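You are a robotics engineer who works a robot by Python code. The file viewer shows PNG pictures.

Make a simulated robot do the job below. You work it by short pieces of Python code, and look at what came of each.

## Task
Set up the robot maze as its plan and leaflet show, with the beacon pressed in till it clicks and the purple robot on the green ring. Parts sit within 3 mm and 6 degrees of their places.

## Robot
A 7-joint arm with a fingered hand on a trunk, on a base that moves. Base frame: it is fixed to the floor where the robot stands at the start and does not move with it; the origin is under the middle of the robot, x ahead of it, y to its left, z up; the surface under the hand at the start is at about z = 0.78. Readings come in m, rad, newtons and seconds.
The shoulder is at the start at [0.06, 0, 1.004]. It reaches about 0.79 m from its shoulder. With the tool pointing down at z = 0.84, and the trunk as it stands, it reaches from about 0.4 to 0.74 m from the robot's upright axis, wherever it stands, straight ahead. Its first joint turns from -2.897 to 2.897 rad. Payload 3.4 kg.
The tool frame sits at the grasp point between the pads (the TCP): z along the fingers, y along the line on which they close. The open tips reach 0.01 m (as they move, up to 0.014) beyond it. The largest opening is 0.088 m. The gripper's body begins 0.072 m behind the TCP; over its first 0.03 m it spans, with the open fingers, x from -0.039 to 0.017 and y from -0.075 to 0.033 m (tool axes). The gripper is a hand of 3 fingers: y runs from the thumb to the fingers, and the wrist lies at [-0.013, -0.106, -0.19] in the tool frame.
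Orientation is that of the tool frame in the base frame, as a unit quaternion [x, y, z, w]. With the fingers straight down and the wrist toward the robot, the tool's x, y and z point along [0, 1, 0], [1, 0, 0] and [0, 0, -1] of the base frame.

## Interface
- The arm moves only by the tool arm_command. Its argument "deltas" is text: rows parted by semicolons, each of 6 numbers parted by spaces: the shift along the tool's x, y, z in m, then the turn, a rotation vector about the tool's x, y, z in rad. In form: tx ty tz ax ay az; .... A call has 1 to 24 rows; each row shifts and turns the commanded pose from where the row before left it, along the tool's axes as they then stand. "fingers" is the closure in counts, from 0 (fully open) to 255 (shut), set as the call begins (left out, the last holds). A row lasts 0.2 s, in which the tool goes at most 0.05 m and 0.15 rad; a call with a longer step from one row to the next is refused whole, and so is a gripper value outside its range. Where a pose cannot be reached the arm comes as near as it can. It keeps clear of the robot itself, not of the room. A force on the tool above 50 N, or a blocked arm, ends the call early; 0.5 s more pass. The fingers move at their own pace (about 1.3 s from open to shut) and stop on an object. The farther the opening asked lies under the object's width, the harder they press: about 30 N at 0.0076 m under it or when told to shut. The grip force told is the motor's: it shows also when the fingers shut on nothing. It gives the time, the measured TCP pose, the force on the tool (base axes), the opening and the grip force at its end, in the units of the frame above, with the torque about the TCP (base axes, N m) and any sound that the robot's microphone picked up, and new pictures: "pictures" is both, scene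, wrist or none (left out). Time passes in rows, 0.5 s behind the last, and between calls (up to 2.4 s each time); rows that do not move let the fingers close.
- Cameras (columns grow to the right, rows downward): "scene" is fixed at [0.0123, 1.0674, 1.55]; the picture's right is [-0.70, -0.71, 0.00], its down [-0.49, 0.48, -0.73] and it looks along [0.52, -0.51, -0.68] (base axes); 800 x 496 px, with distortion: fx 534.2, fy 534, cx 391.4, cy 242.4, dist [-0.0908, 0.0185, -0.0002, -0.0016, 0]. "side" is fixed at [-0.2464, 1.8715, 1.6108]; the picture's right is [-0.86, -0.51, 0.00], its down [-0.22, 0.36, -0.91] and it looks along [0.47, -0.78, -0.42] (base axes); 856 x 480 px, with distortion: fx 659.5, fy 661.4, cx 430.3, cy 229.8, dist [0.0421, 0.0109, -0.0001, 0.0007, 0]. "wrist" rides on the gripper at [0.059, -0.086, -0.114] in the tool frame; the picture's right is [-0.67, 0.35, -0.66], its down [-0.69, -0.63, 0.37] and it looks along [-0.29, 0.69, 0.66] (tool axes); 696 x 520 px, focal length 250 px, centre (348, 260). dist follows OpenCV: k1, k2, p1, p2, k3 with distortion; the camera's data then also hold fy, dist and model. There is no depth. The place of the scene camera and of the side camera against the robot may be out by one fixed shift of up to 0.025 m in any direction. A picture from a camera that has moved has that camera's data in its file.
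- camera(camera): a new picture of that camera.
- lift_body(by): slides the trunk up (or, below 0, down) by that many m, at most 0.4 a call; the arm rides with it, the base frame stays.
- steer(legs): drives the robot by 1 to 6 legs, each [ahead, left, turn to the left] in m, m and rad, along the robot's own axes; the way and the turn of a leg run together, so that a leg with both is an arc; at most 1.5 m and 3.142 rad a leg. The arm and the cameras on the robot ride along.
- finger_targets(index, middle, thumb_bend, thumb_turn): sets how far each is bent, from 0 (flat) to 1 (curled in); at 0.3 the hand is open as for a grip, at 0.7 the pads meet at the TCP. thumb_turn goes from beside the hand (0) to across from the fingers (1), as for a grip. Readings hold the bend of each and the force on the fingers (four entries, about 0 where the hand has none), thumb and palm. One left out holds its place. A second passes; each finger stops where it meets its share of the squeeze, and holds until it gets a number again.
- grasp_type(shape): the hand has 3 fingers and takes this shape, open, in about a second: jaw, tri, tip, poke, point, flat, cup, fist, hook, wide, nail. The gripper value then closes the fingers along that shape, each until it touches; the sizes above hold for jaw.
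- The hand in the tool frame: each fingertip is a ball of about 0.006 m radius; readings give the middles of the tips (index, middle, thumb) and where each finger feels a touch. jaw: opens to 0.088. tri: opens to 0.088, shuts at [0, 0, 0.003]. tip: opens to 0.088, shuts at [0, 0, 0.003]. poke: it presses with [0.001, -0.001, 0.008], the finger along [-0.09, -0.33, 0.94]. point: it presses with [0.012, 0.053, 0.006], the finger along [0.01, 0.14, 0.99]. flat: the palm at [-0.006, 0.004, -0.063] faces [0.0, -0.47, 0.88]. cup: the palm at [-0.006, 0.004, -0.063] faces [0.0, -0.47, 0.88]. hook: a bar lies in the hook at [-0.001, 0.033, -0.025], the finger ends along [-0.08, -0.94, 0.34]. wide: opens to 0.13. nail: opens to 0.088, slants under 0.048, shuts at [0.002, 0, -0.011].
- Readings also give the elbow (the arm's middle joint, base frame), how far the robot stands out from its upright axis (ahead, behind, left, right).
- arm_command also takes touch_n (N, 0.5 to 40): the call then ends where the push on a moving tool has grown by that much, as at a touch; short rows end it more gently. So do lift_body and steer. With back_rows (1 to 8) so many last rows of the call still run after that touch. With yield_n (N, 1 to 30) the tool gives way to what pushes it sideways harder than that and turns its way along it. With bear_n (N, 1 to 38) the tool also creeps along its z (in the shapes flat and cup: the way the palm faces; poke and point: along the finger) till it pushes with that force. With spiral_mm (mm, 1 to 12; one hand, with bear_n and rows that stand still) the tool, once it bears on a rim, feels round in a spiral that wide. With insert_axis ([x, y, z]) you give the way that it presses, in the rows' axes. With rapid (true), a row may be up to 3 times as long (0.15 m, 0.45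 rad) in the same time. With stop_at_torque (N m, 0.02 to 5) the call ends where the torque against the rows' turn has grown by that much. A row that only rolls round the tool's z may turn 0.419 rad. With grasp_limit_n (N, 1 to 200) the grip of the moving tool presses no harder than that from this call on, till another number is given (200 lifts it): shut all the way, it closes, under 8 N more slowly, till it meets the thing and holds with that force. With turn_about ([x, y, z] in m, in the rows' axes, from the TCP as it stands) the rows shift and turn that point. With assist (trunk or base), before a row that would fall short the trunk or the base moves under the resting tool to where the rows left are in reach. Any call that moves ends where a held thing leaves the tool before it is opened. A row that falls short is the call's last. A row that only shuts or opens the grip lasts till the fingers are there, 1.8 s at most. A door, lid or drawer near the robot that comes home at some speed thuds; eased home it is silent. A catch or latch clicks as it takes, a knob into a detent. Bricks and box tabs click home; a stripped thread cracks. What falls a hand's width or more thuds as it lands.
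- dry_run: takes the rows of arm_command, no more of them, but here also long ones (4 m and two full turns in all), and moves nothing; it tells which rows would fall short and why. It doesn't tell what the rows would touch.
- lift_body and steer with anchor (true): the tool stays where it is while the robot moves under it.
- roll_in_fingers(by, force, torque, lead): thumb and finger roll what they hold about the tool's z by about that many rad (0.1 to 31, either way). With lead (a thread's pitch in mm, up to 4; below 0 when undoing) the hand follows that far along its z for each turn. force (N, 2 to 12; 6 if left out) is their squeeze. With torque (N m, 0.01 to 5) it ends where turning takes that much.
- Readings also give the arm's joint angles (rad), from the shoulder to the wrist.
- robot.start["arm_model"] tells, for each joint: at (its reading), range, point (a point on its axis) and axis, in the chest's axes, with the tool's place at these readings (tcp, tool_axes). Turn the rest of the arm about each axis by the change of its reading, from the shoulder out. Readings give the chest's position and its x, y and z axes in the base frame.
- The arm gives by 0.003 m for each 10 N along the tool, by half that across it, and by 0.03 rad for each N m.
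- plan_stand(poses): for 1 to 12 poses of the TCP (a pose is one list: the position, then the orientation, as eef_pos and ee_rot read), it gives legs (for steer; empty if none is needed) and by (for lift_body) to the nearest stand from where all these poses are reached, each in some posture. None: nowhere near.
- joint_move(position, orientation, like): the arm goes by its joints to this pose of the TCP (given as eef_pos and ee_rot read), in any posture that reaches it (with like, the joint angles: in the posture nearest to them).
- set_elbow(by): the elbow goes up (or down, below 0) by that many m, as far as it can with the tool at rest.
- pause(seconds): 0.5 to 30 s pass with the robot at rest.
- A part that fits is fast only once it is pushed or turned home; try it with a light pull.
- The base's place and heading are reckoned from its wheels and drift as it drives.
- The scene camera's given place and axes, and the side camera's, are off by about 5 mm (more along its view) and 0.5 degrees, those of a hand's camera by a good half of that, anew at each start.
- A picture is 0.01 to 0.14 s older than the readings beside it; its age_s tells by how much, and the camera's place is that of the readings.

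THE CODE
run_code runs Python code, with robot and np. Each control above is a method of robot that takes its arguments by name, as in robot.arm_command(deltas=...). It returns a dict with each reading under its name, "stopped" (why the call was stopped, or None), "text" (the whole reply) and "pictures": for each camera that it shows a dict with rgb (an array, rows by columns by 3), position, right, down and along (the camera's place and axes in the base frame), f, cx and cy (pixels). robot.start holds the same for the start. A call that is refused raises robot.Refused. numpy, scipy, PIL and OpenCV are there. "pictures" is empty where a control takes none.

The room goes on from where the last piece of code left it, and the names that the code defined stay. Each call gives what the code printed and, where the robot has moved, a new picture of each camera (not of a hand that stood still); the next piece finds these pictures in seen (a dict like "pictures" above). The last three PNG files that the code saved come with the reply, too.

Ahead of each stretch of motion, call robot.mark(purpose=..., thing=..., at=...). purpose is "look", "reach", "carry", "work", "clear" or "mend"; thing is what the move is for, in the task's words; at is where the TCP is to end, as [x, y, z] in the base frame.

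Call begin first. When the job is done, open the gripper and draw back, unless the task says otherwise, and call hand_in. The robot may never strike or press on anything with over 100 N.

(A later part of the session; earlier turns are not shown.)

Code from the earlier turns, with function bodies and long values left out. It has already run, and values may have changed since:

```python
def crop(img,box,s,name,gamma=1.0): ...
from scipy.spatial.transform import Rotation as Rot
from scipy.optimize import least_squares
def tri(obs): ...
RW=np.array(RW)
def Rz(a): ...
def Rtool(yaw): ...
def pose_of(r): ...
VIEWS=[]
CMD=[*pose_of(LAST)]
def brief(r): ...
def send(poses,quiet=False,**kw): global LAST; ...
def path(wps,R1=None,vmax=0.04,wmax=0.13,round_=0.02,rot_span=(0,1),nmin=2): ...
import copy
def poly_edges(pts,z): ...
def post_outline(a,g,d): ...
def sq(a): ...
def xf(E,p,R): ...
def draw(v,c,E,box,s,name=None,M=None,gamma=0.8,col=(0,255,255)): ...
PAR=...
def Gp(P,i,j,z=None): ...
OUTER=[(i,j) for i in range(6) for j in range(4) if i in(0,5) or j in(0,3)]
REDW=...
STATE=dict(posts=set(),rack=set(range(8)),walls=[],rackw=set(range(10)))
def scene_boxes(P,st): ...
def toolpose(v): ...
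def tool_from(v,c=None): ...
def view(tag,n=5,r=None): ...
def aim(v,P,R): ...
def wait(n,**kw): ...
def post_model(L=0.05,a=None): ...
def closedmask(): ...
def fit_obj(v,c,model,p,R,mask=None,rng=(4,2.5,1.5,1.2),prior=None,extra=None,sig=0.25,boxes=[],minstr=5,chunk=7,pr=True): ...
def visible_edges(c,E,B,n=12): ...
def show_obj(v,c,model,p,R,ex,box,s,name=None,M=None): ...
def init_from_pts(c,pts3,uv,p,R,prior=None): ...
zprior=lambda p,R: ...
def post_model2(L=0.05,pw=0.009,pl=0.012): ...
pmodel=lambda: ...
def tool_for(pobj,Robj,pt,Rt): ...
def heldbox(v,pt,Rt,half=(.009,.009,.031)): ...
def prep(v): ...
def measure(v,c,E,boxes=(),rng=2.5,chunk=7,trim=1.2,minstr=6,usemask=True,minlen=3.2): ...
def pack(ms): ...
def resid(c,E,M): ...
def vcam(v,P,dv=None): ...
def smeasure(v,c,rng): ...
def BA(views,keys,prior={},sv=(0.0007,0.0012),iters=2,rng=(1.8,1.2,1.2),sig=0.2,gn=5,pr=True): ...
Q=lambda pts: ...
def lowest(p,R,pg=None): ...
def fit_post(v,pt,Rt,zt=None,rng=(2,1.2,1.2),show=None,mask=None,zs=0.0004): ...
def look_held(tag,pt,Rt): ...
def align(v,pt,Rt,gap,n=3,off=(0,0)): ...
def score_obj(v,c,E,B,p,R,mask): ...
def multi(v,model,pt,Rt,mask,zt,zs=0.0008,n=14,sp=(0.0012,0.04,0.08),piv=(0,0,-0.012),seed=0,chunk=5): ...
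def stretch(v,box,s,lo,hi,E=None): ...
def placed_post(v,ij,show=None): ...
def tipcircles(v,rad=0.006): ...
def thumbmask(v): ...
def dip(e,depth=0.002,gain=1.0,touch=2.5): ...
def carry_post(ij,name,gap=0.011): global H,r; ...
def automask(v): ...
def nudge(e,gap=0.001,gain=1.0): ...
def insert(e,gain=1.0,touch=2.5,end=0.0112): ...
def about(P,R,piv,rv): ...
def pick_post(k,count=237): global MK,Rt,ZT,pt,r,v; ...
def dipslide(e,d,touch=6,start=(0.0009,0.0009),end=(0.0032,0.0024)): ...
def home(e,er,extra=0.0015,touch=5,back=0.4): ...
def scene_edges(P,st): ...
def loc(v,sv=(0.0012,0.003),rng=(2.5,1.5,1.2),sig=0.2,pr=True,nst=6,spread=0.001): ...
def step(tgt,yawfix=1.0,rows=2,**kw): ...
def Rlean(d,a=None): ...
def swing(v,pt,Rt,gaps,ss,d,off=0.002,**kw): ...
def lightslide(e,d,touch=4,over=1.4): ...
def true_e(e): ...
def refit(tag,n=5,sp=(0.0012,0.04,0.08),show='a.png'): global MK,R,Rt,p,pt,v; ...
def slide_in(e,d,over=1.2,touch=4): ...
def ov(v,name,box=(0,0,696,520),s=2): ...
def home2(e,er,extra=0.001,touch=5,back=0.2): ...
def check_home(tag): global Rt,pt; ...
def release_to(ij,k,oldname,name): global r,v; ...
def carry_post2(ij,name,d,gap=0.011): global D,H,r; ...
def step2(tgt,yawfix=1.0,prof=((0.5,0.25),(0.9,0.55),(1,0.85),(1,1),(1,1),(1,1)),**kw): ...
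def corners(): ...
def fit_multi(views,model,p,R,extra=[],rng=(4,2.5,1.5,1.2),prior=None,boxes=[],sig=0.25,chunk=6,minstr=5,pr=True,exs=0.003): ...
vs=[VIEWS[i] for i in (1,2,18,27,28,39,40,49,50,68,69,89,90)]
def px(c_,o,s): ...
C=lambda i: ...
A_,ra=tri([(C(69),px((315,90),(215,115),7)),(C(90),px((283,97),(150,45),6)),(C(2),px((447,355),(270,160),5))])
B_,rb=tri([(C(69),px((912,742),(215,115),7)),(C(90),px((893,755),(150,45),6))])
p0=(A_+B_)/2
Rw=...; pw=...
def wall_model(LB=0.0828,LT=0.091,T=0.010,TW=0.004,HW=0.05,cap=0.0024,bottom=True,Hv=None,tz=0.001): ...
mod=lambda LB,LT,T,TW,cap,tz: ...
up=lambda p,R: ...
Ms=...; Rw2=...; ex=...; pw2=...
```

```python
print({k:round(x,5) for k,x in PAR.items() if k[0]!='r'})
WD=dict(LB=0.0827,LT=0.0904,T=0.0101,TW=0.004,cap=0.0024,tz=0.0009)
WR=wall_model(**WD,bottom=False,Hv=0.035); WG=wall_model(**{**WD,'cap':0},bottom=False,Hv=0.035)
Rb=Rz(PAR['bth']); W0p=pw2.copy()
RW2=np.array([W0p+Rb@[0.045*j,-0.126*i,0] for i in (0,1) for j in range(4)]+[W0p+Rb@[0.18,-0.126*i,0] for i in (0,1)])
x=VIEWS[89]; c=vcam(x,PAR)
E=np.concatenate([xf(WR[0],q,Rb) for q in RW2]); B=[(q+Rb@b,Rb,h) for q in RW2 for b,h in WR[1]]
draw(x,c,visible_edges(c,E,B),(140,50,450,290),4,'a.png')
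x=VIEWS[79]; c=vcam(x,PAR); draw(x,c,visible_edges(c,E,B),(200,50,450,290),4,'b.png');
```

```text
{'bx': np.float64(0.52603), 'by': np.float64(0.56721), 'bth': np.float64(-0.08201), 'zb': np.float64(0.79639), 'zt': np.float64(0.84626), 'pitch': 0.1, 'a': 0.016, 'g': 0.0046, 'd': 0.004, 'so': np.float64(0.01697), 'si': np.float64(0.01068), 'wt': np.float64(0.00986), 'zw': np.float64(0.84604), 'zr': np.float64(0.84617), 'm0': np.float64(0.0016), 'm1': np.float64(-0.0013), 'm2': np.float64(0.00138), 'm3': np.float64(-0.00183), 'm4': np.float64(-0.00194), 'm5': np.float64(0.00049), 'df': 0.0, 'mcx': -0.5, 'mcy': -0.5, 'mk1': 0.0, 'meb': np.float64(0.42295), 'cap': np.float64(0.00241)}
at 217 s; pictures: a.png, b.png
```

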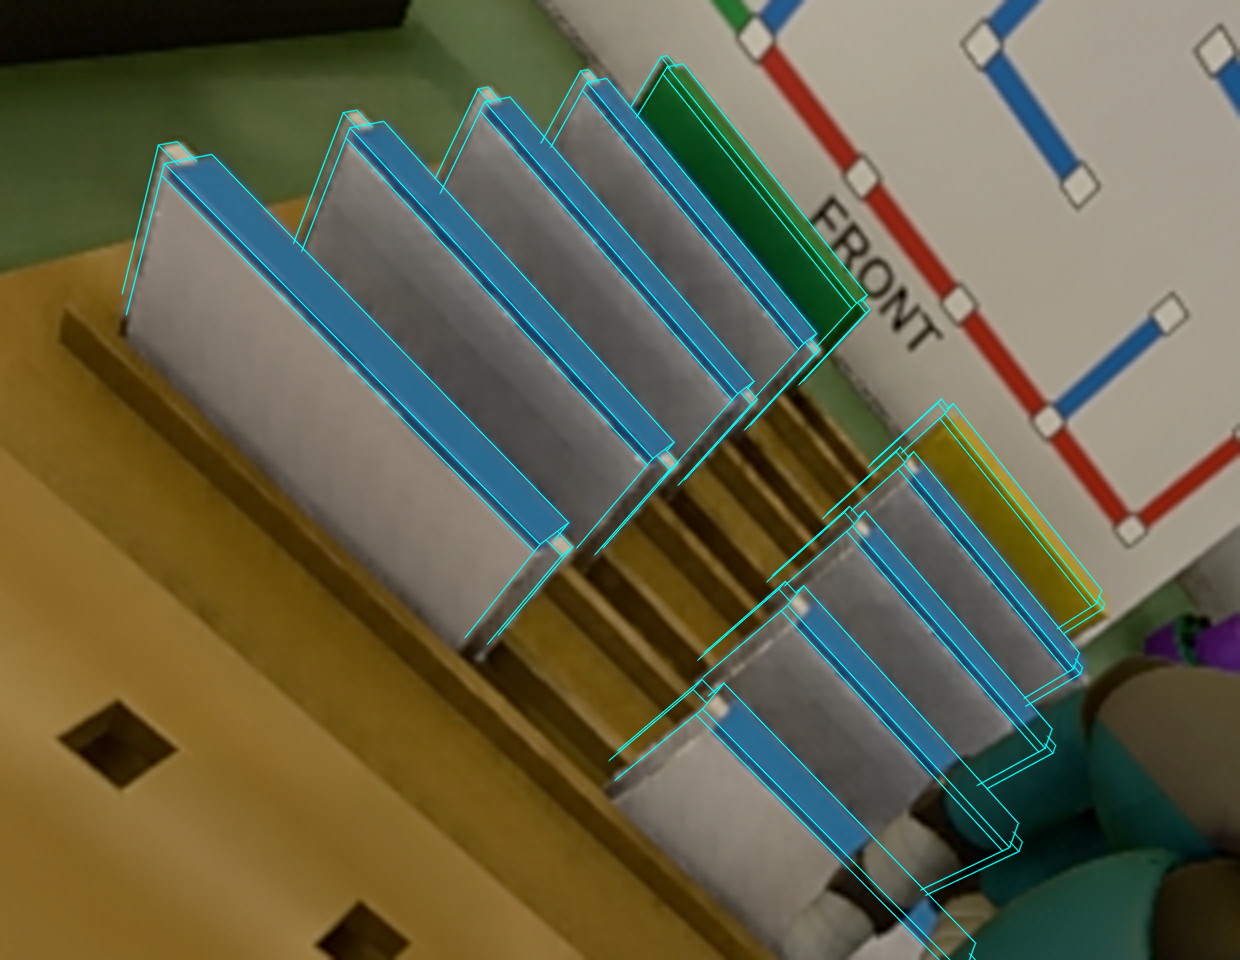

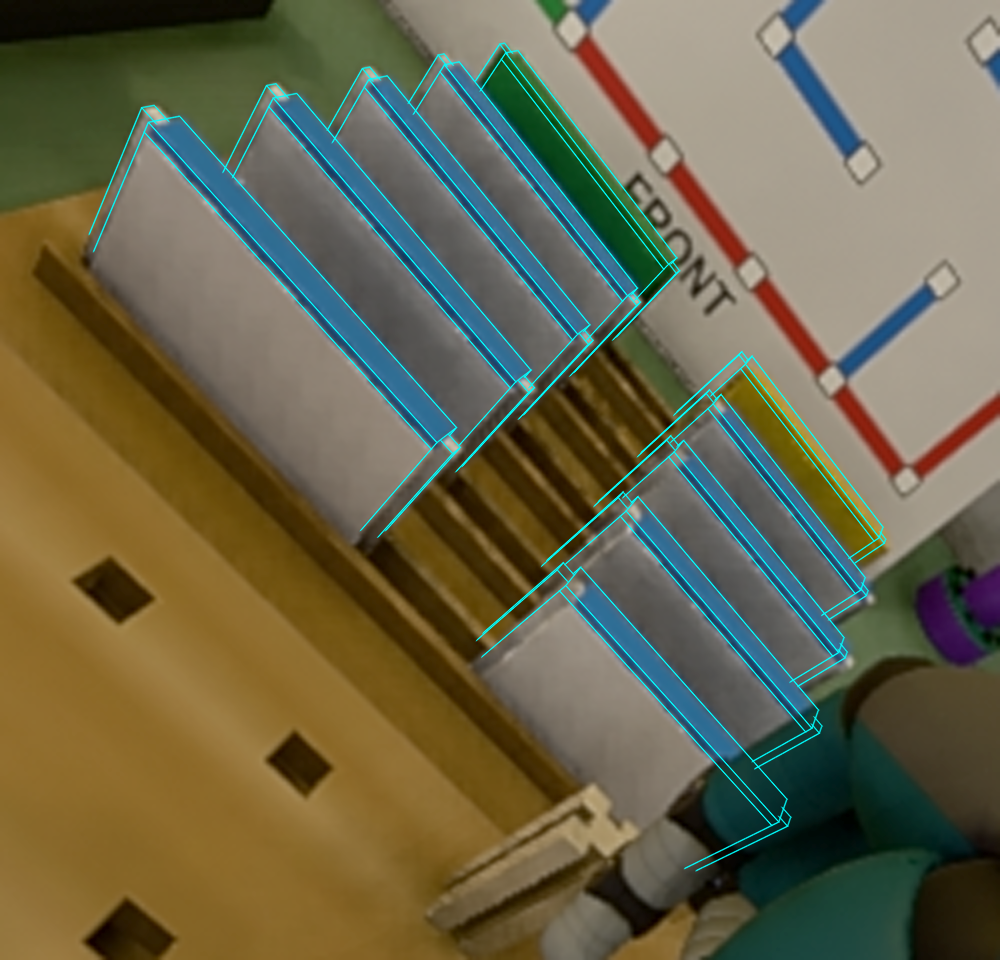

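```python
RW2=np.array([W0p+Rb@[0.045*j,-0.131*i,0] for i in (0,1) for j in range(4)]+[W0p+Rb@[0.18,-0.131*i,0] for i in (0,1)])
vs2=[VIEWS[i] for i in (49,50,68,69,79,80,81,89,90,91)]
out=[]
for k,q in enumerate(RW2):
    B=[(q2+Rb@b,Rb,h) for j,q2 in enumerate(RW2) if j!=k for b,h in WR[1]]
    pr_=lambda p,R:np.r_[Rot.from_matrix(R@Rb.T).as_rotvec()/0.002,(p[2]-W0p[2])/0.0002]
    pk,Rk,_,_=fit_multi(vs2,(lambda:WR) if k<8 else (lambda:WG),q,Rb,rng=(1.5,1.0,1.0),prior=pr_,boxes=B,pr=False)
    print(k,np.round(Rb.T@(pk-q)*1e3,2)); out.append(pk)
RW3=np.array(out)
x=VIEWS[79]; c=vcam(x,PAR)
E=np.concatenate([xf(WR[0],q,Rb) for q in RW2]); B=[(q+Rb@b,Rb,h) for q in RW2 for b,h in WR[1]]
draw(x,c,visible_edges(c,E,B),(300,120,450,270),7,'b.png'); print(RW2)
```

```text
0 [ 0.53 -0.45 -0.35]
1 [ 0.04 -0.71 -0.04]
2 [-0.02 -0.64 -0.05]
3 [ 0.15 -0.48 -0.16]
4 [-0.1   1.13 -0.15]
5 [-0.32  1.12 -0.07]
6 [-0.19  1.21 -0.16]
7 [-0.38  1.12 -0.01]
8 [ 0.26 -0.52 -0.2 ]
9 [-0.54  0.84 -0.26]
[[0.5523 0.3394 0.8341]
 [0.5971 0.3357 0.8341]
 [0.642  0.332  0.8341]
 [0.6868 0.3283 0.8341]
 [0.5415 0.2088 0.8341]
 [0.5864 0.2051 0.8341]
 [0.6312 0.2014 0.8341]
 [0.6761 0.1977 0.8341]
 [0.7317 0.3246 0.8341]
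 [0.7209 0.194  0.8341]]
at 217 s; pictures: b.png
```

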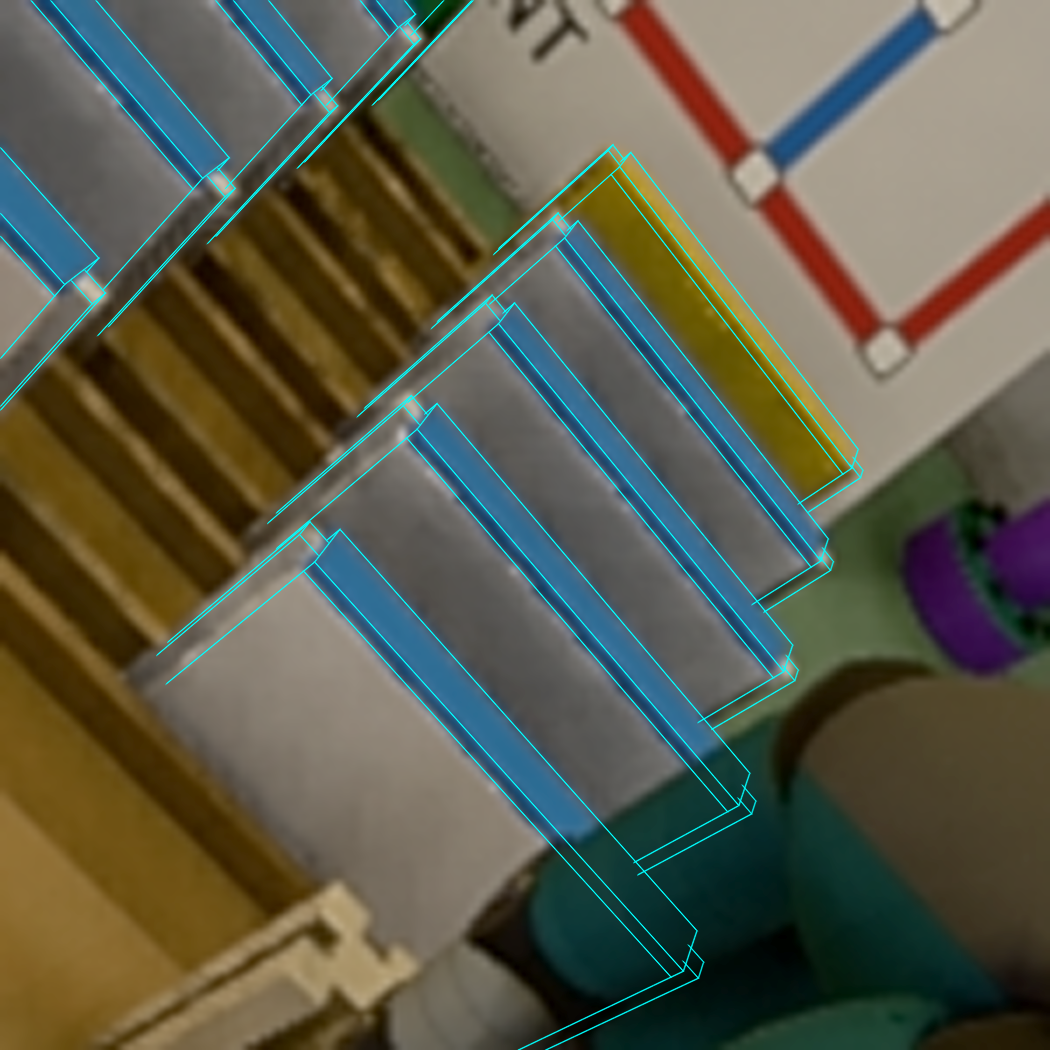

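```python
RWK=np.array([W0p+Rb@[0.045*j,-0.0004-0.1295*i,0] for i in (0,1) for j in range(4)]+[W0p+Rb@[0.18,-0.0004-0.1295*i,0] for i in (0,1)])
P1,R1=CMD[0].copy(),CMD[1].copy()
q=P1+[0.0012,0.0012,-0.0008]
r=send([(P1+[0.001,0.001,0],R1),(q,R1),(q,R1)])
STATE['posts'].add((1,1))
robot.mark(purpose='clear',thing='eighth post',at=[q[0],q[1],0.9])
r=send([(q,R1)]+path([np.r_[q[:2],0.895]],R1,vmax=0.025),fingers=168)
v=view('clear 11'); loc(v)
for ij in sorted(STATE['posts']):
    try: placed_post(v,ij)
    except Exception as ex_: print(ij,'not seen')
print(r['robot x, y, heading'],r['stands out'])
```

```text
t=218.1 eef_pos=[0.5508, 0.8683, 0.8372] wrist_force=[-0.7, -2.0, 5.2] moment=[0.0, -0.04, 0.02] width=0.0038 finger_force=0.9 finger forces=[35.6, 0.0, 0.0, 0.0, 12.2, 0.1] | stopped: None | touch: [[0.0011, 0.0079, 0.0023], -, [-0.0019, -0.0073, 0.0009]] / joints allow a turn about the tool's z of: [0.873, -2.269]
t=221.3 eef_pos=[0.5507, 0.8662, 0.9001] wrist_force=[0.0, -1.0, 0.1] moment=[0.03, 0.02, 0.0] width=0.0306 finger_force=0.0 finger forces=[0.0, 0.0, 0.0, 0.0, 0.1, 0.0] | stopped: None | joints allow a turn about the tool's z of: [0.873, -2.269]
loc clear 11 162 med 0.079 sc [121, 121, 121, 121] dv [-0.2 -0.1 -0.1  0.4 -1.2 -1. ] TP [0.5515 0.8659 0.8995] tool-cmd [1.45 0.57 4.49]
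post (1, 1) n 61 top off mm [ 0.33 -0.21 -1.18] rot [ 0.02 -0.01 -0.49]
post (1, 2) n 62 top off mm [-0.17  0.28 -0.04] rot [-0.18 -0.54 -1.03]
post (2, 1) n 61 top off mm [ 0.51 -1.05 -1.44] rot [ 0.03 -0.04  0.05]
(2, 2) not seen
post (3, 1) n 65 top off mm [ 0.37 -1.42 -1.05] rot [-0.39 -0.1   1.67]
post (3, 2) n 5 top off mm [-0.98  1.87 -0.02] rot [-10.69  -6.57  -0.36]
post (4, 1) n 65 top off mm [-0.02  0.88  0.07] rot [-1.74 -0.22  1.28]
post (4, 2) n 26 top off mm [-0.2   0.7  -0.55] rot [-2.99 -1.22  2.96]
[0.043, 0.542, -0.086] [0.523, 0.245, 0.453, 0.263]
at 221 s; pictures: scene, wrist, side
```

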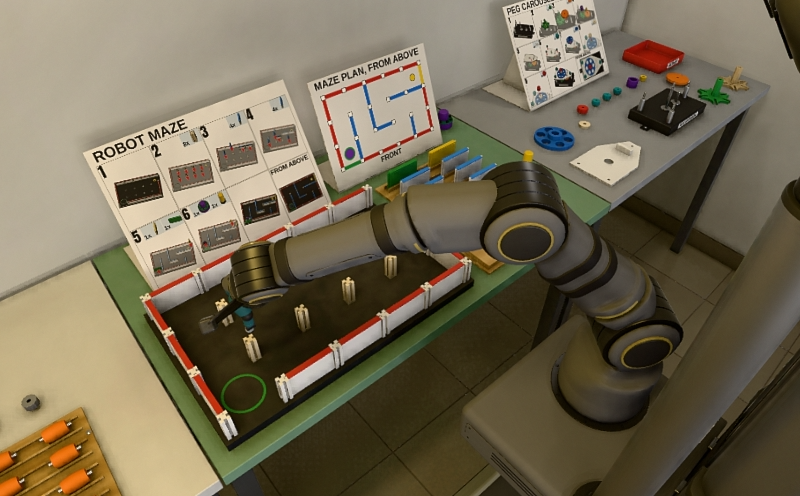

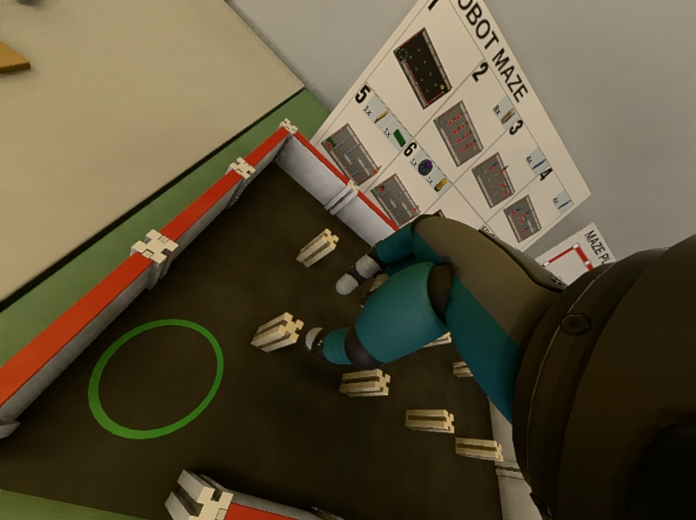

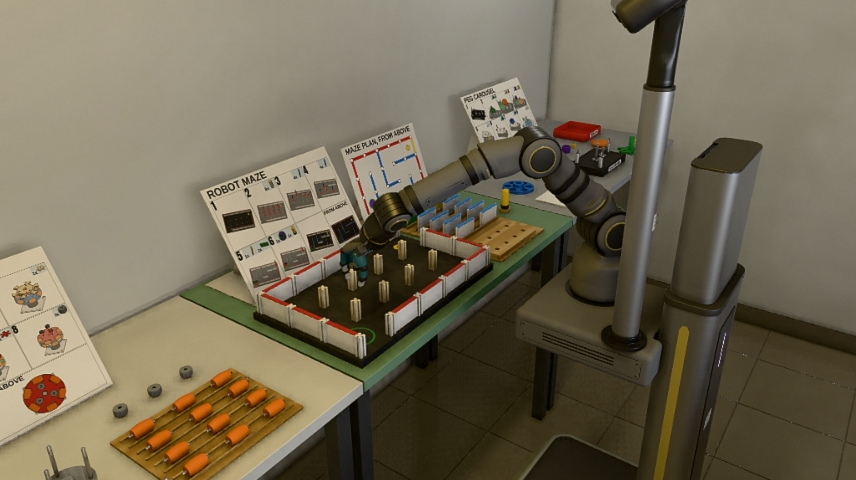

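```python
robot.mark(purpose='reach',thing='first blue wall',at=(RWK[0]-[0,0,0.011]).tolist())
r=robot.grasp_type(shape='jaw'); brief(r)
r=robot.steer(legs=[[0.08,0,0]]); LAST=r; brief(r); print(r['robot x, y, heading'],r['stands out'],r['fingertips'])
CMD[0],CMD[1]=pose_of(r)
v=view('stand2')
c=vcam(v,PAR); E,_=scene_edges(PAR,v['st']); draw(v,c,visible_edges(c,E,scene_boxes(PAR,v['st'])),(0,0,696,520),1.6,'a.png');
```

```text
t=222.2 eef_pos=[0.5507, 0.8661, 0.9001] wrist_force=[-0.6, -0.4, -0.1] moment=[0.02, 0.01, 0.01] width=0.0815 finger_force=0.1 finger forces=[0.0, 0.0, 0.0, 0.0, 0.0, 0.1] | stopped: None | 
t=223.4 eef_pos=[0.635, 0.8569, 0.8999] wrist_force=[0.2, 0.1, -0.2] moment=[0.03, -0.02, -0.05] width=0.0834 finger_force=0.2 finger forces=[0.1, 0.0, 0.1, 0.1, 0.0, 0.0] | stopped: None | 
[0.123, 0.5369, -0.09] [0.543, 0.258, 0.453, 0.262] [[0.0042, 0.05, 0.0026], [-0.0093, 0.0506, 0.0023], [0.0003, -0.0497, 0.0011]]
at 223 s; pictures: scene, wrist, side, a.png
```

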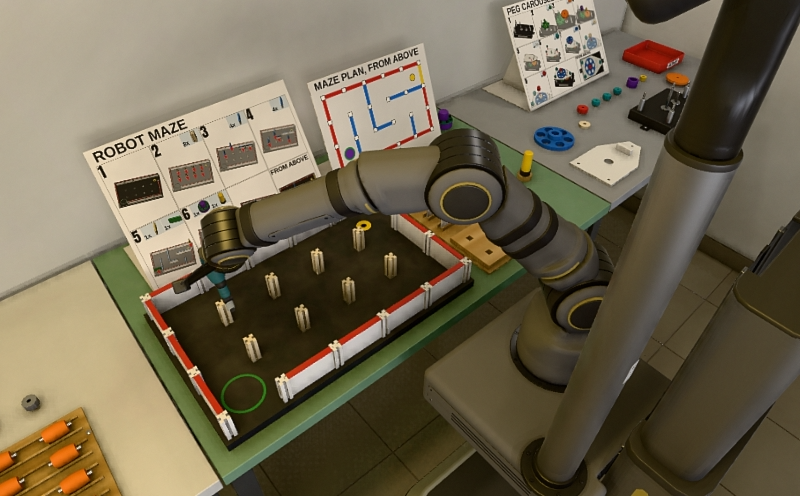

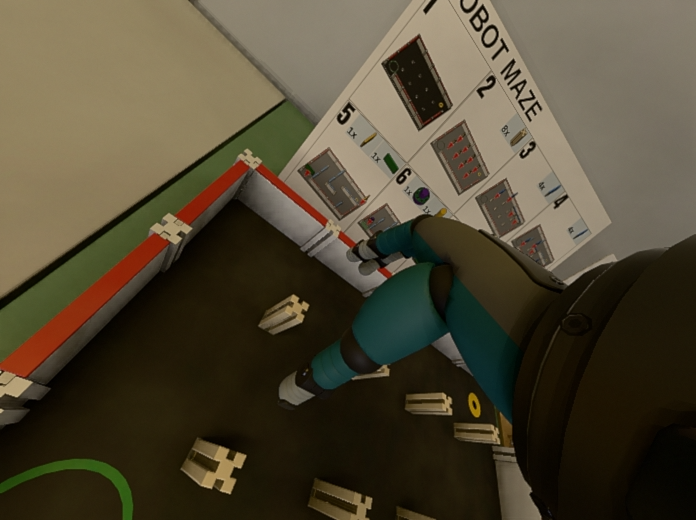

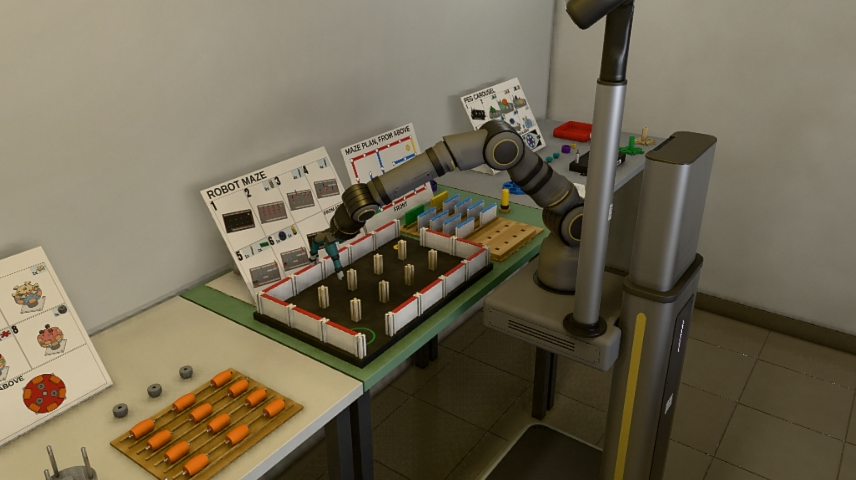

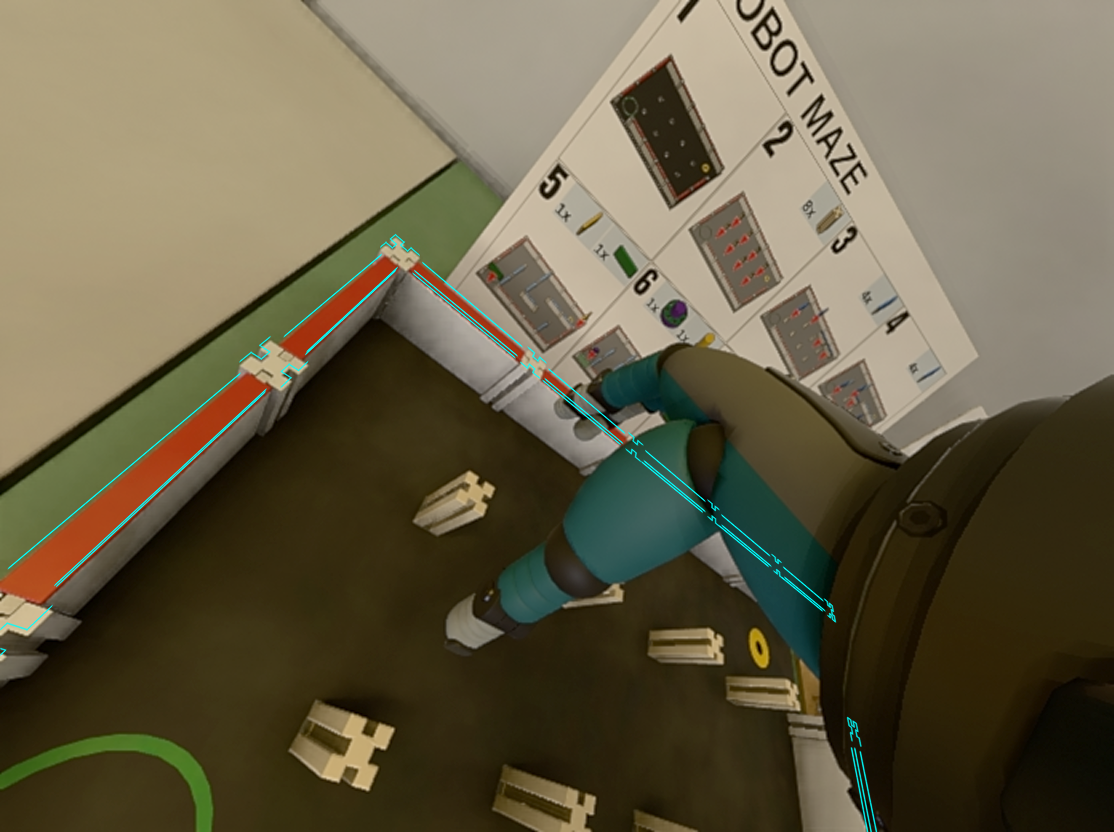

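```python
print(STATE, REDW, OUTER)
STATE['rackw']=set(range(10))
_se2=scene_edges if '_se2' not in globals() else _se2
_sb2=scene_boxes if '_sb2' not in globals() else _sb2
def scene_edges(P,st):
    E,names=_se2(P,st); Rb=Rz(P['bth']); ex=[]; names=list(names)
    po=poly_edges(post_outline(P['a'],P['g'],P['d']),0); sides={(0,1):0,(-1,0):1,(0,-1):2,(1,0):3}
    for ij in sorted(st['posts']):
        skip=[sides[(q[0]-ij[0],q[1]-ij[1])] for q in [b if a==ij else a for a,b in st['walls'] if ij in(a,b)]]
        keep=[5*k+m for k in range(4) for m in range(5) if k not in skip]
        ex.append(xf(po[keep],Gp(P,*ij,P['zt']),Rb)); names+=[('p',ij)]*len(keep)
    for k in sorted(st['rackw'] or []):
        W=(WR if k<8 else WG)[0]; ex.append(xf(W,RWK[k],Rb)); names+=[('w',k)]*len(W)
    return np.concatenate([E]+ex),names
def scene_boxes(P,st):
    Rb=Rz(P['bth'])
    return _sb2(P,st)+[(RWK[k]+Rb@b,Rb,h) for k in sorted(st['rackw'] or []) for b,h in WR[1]]
def remap(v,spread=0.003,rng=(5,3,2,1.2)):
    """move the map rigidly (x,y,yaw) so that it agrees with the readings of view v"""
    global RWK,Rb
    loc(v,sv=(0.006,0.006),rng=rng,nst=14,spread=spread)
    P0,R0=tool_from(v,vcam(v,PAR,np.zeros(6))); P1,R1=v['TP'],v['TR']
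    yaw=Rot.from_matrix(R0@R1.T).as_rotvec()[2]; Q=Rz(yaw)
    T=lambda X:(Q@(np.r_[X[:2],0]-np.r_[P1[:2],0]))[:2]+P0[:2]
    print('shift mm',(P0-P1)*1e3,'yaw deg',np.degrees(yaw))
    PAR['bx'],PAR['by']=T(np.array([PAR['bx'],PAR['by']])); PAR['bth']+=yaw
    for k in range(8): PAR['rx%d'%k],PAR['ry%d'%k]=T(np.array([PAR['rx%d'%k],PAR['ry%d'%k]]))
    RWK=np.array([np.r_[T(q),q[2]] for q in RWK]); Rb=Rz(PAR['bth']); MAPS.append((Q,P1.copy(),P0.copy()))
    v['dv']=np.zeros(6); loc(v)
MAPS=[]; PAR_stand1=dict(PAR); RWK1=RWK.copy()
v['st']=copy.deepcopy(STATE); remap(v)
c=vcam(v,PAR); E,_=scene_edges(PAR,v['st']); draw(v,c,visible_edges(c,E,scene_boxes(PAR,v['st'])),(0,0,696,520),1.6,'a.png'); print(PAR['bx'],PAR['by'],PAR['bth'])
```

```text
{'posts': {(1, 2), (2, 1), (3, 1), (1, 1), (4, 2), (2, 2), (3, 2), (4, 1)}, 'rack': set(), 'walls': [], 'rackw': {0, 1, 2, 3, 4, 5, 6, 7, 8, 9}} [((0, 3), (1, 3)), ((1, 3), (2, 3)), ((2, 3), (3, 3)), ((3, 3), (4, 3)), ((4, 3), (5, 3)), ((1, 0), (2, 0)), ((2, 0), (3, 0)), ((3, 0), (4, 0)), ((4, 0), (5, 0)), ((0, 0), (0, 1)), ((0, 1), (0, 2)), ((0, 2), (0, 3)), ((5, 0), (5, 1)), ((5, 1), (5, 2))] [(0, 0), (0, 1), (0, 2), (0, 3), (1, 0), (1, 3), (2, 0), (2, 3), (3, 0), (3, 3), (4, 0), (4, 3), (5, 0), (5, 1), (5, 2), (5, 3)]
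loc stand2 204 med 0.085 sc [144, 144, 144, 144] dv [ 0.5 -1.8 -0.1 -0.7 -1.6 -1.1] TP [0.6353 0.8576 0.9002] tool-cmd [0.28 0.67 0.34]
shift mm [-1.2568 -0.7496 -0.9685] yaw deg -0.05212362110025874
loc stand2 204 med 0.087 sc [144, 144, 144, 144] dv [ 0.8 -0.6 -0.6 -1.2 -1.2 -0.5] TP [0.634  0.8568 0.9002] tool-cmd [-0.98 -0.08  0.34]
0.5245127399137667 0.5665636499922728 -0.08292347379974578
at 223 s; pictures: a.png
```

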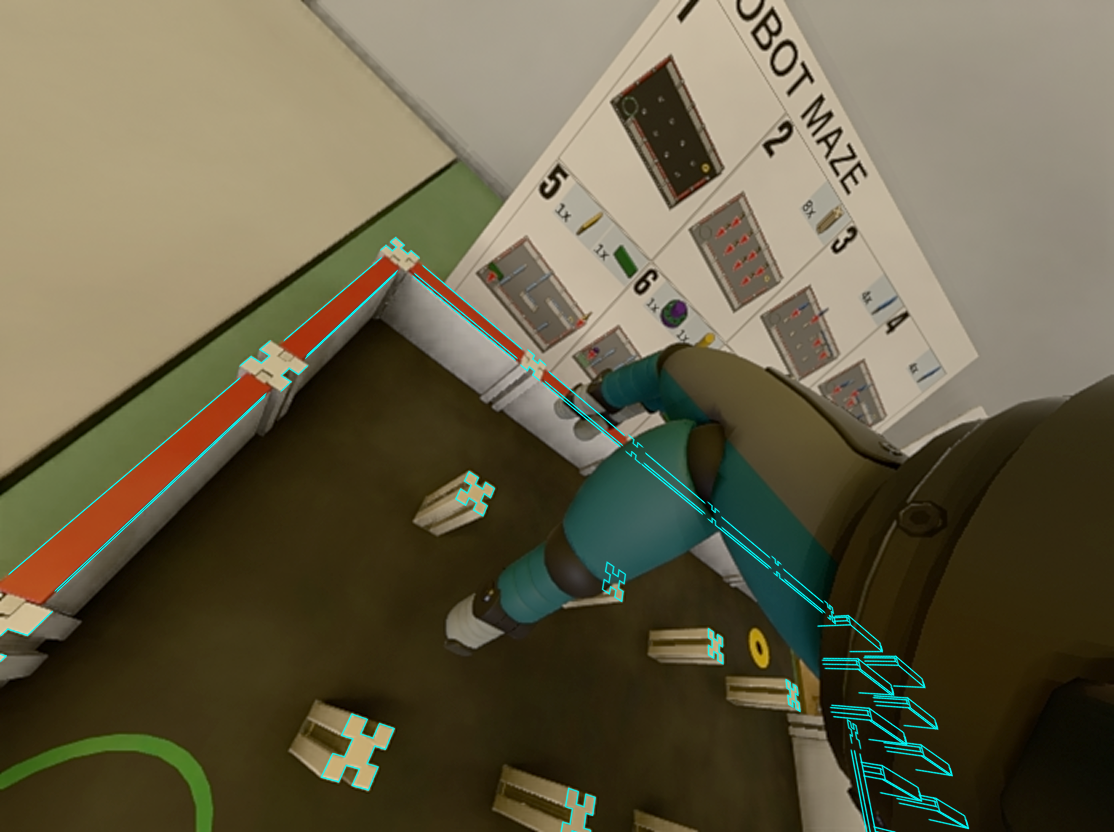

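```python
WOFF=np.array([-0.0015,0,-0.011])
def auto(pre,wps,R1,vms=(0.042,0.044,0.046,0.048,0.0495),post=0,**pk):
    P1=CMD[0].copy(); R0=CMD[1].copy()
    for vm in vms:
        if pre: CMD[0],CMD[1]=pre[-1]
        ps=list(pre)+path(wps,R1,vmax=vm,**pk); ps+=[ps[-1]]*post
        CMD[0],CMD[1]=P1,R0
        if len(ps)<=24: break
    return ps
def sendall(ps,**kw):
    r=send(ps[:24],**kw)
    while len(ps)>24 and not r['stopped']:
        ps=ps[24:]; r=send(ps[:24],**kw)
    return r
def wall_grip_pose(k):
    Rg=Rtool(PAR['bth']); return RWK[k]-Rg@WOFF,Rg
k=0
Pc,Rc=aim(v,*wall_grip_pose(k))
robot.mark(purpose='reach',thing='first blue wall',at=wall_grip_pose(k)[0].tolist())
ps=auto([],[np.r_[Pc[:2],0.895],Pc],Rc,round_=0.03,rot_span=(0,0.7)); print(len(ps))
r=send(ps,fingers=178); print(r['fingertips'],r['joint angles'])
v=view('at w0'); loc(v); q=v['TR'].T@(RWK[k]-v['TP']); print('wall in tool',q*1e3, np.degrees(Rot.from_matrix(v['TR']@Rtool(PAR['bth']).T).as_rotvec()))
c=vcam(v,PAR); E,_=scene_edges(PAR,v['st']); draw(v,c,visible_edges(c,E,scene_boxes(PAR,v['st'])),(150,130,500,450),3,'a.png');
```

```text
19
t=228.1 eef_pos=[0.5521, 0.3426, 0.8216] wrist_force=[0.1, -0.8, 0.6] moment=[0.01, 0.0, 0.01] width=0.027 finger_force=0.0 finger forces=[0.0, 0.0, 0.0, 0.1, 0.0, 0.0] | stopped: None | joints allow a turn about the tool's z of: [6.283, -3.142]
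[[0.0052, 0.019, 0.002], [-0.0094, 0.0182, 0.0045], [-0.0003, -0.0195, 0.0027]] [0.143, 0.342, -0.426, 2.192, 1.501, 0.44, -1.866]
loc at w0 384 med 0.139 sc [214, 213, 213, 150] dv [-0.6 -0.4 -0.9 -1.3 -1.5  0.4] TP [0.5496 0.3412 0.8213] tool-cmd [-2.04  1.31 -1.48]
wall in tool [ -2.7792   1.2159 -12.8165] [ 0.0428 -0.126  -0.3105]
at 228 s; pictures: scene, wrist, side, a.png
```

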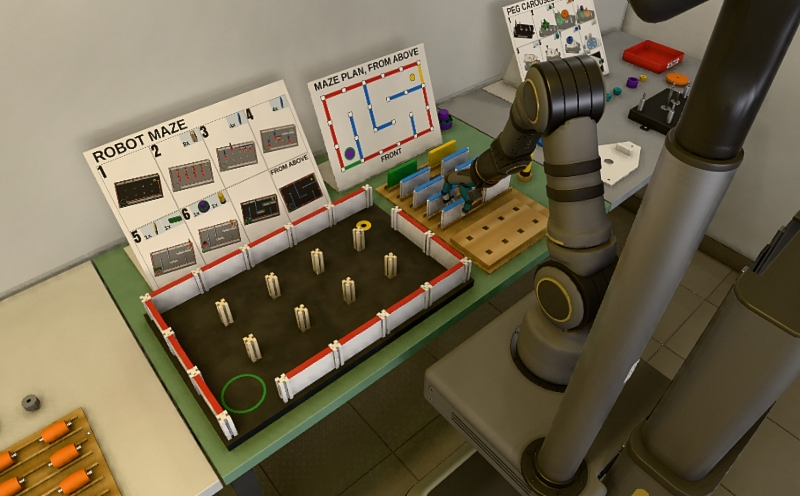

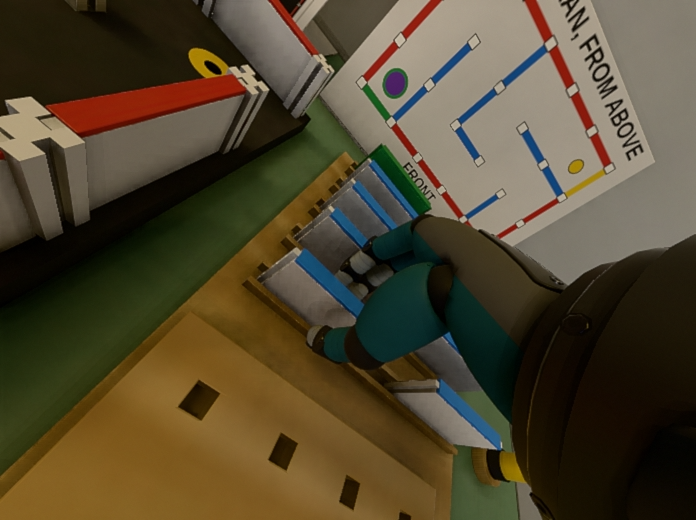

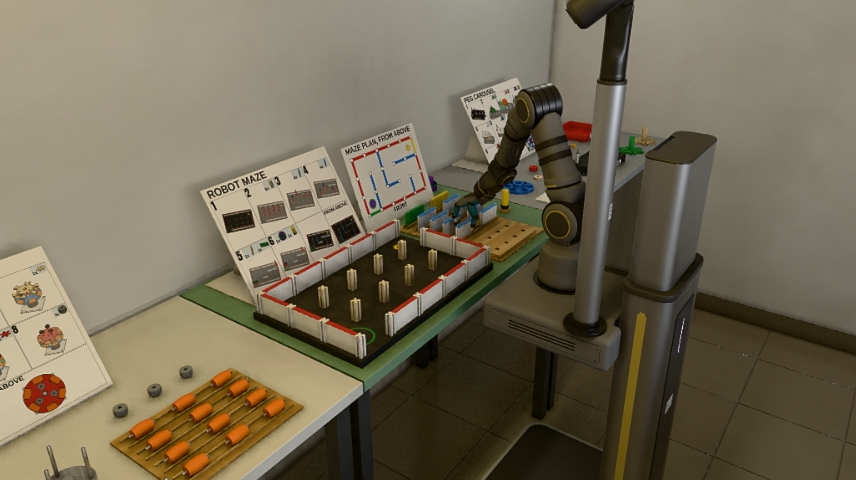

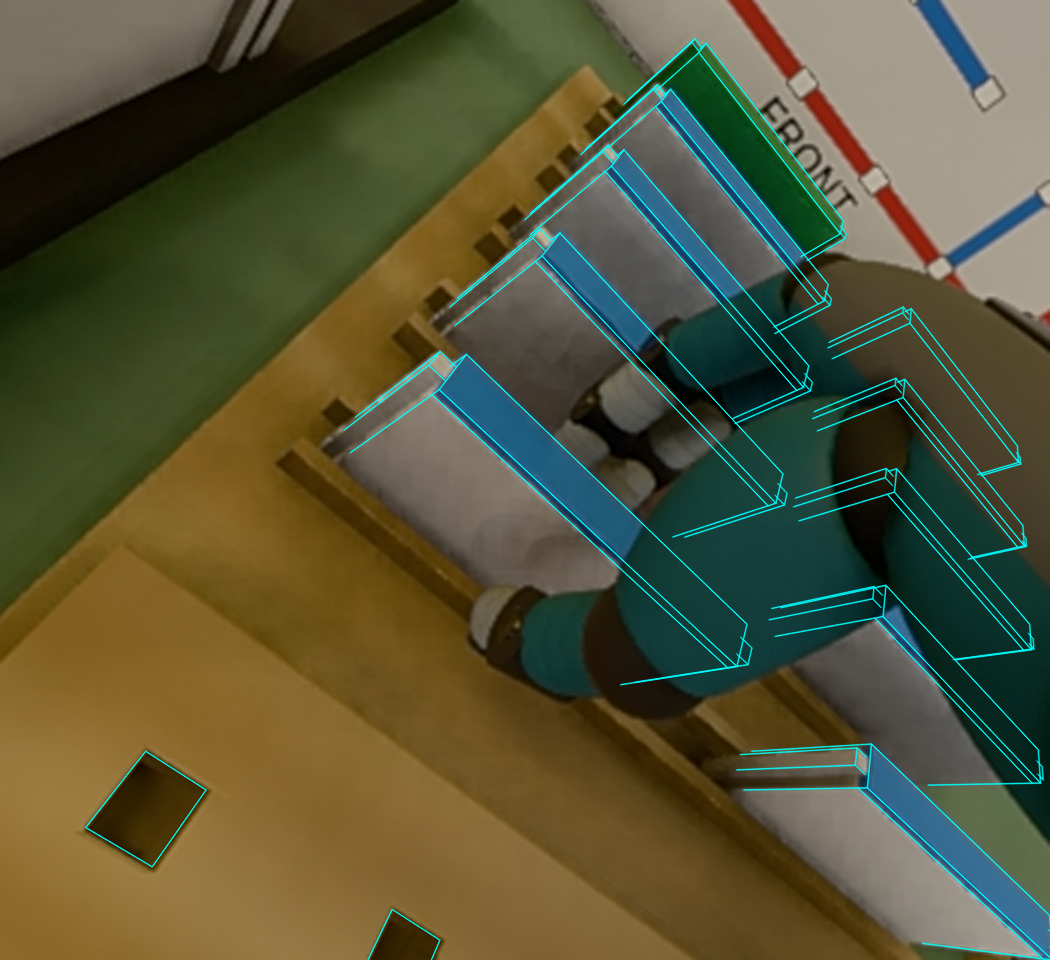

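```python
d=v['TR']@np.array([0,q[1]*0.8,0]); 
r=send([(CMD[0]+d,CMD[1])]*4,fingers=250,grasp_limit_n=200); print(r['fingertips'])
STATE['rackw'].discard(0)
WM=wall_model(**WD); WMG=wall_model(**{**WD,'cap':0})
def wallbox(v,pt,Rt,g=0.002): return [(v['TP']+v['TR']@(pt+Rt@np.array([0,0,-0.025])),v['TR']@Rt,(.005+g,.0452+g,.025+g))]
def look_wall(tag,pt,Rt):
    v=view(tag); v['TP'],v['TR']=toolpose(v); v['held']=wallbox(v,pt,Rt); loc(v); return v
pt,Rt=q*[1,0,1],v['TR'].T@Rb
v=look_wall('grip w0',pt,Rt); print('map',v['TR'].T@(RWK[0]-v['TP'])*1e3)
crop(v['img'],(240,230,420,390),6,'a.png',0.7)
```

```text
t=229.6 eef_pos=[0.554, 0.3417, 0.823] wrist_force=[0.2, 0.1, 0.2] moment=[0.01, -0.03, 0.01] width=0.0068 finger_force=23.5 finger forces=[13.5, 7.9, 0.0, 0.0, 21.4, 0.1] | stopped: None | mean force: [0.36, -0.26, -0.06] / touch: [[0.0058, 0.0049, 0.0033], [-0.0085, 0.004, 0.0031], [0.0008, -0.0059, 0.002]] / joints allow a turn about the tool's z of: [6.283, -3.142]
[[0.0058, 0.0072, 0.0029], [-0.0074, 0.0069, 0.0026], [0.0012, -0.0093, 0.0022]]
loc grip w0 363 med 0.115 sc [211, 211, 210, 210] dv [ 0.2  1.4 -1.5 -1.6  1.   2.5] TP [0.5517 0.3408 0.8219] tool-cmd [-0.85  1.08 -0.85]
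map [ -2.6641  -0.9381 -12.1942]
at 230 s; pictures: scene, wrist, side, a.png
```

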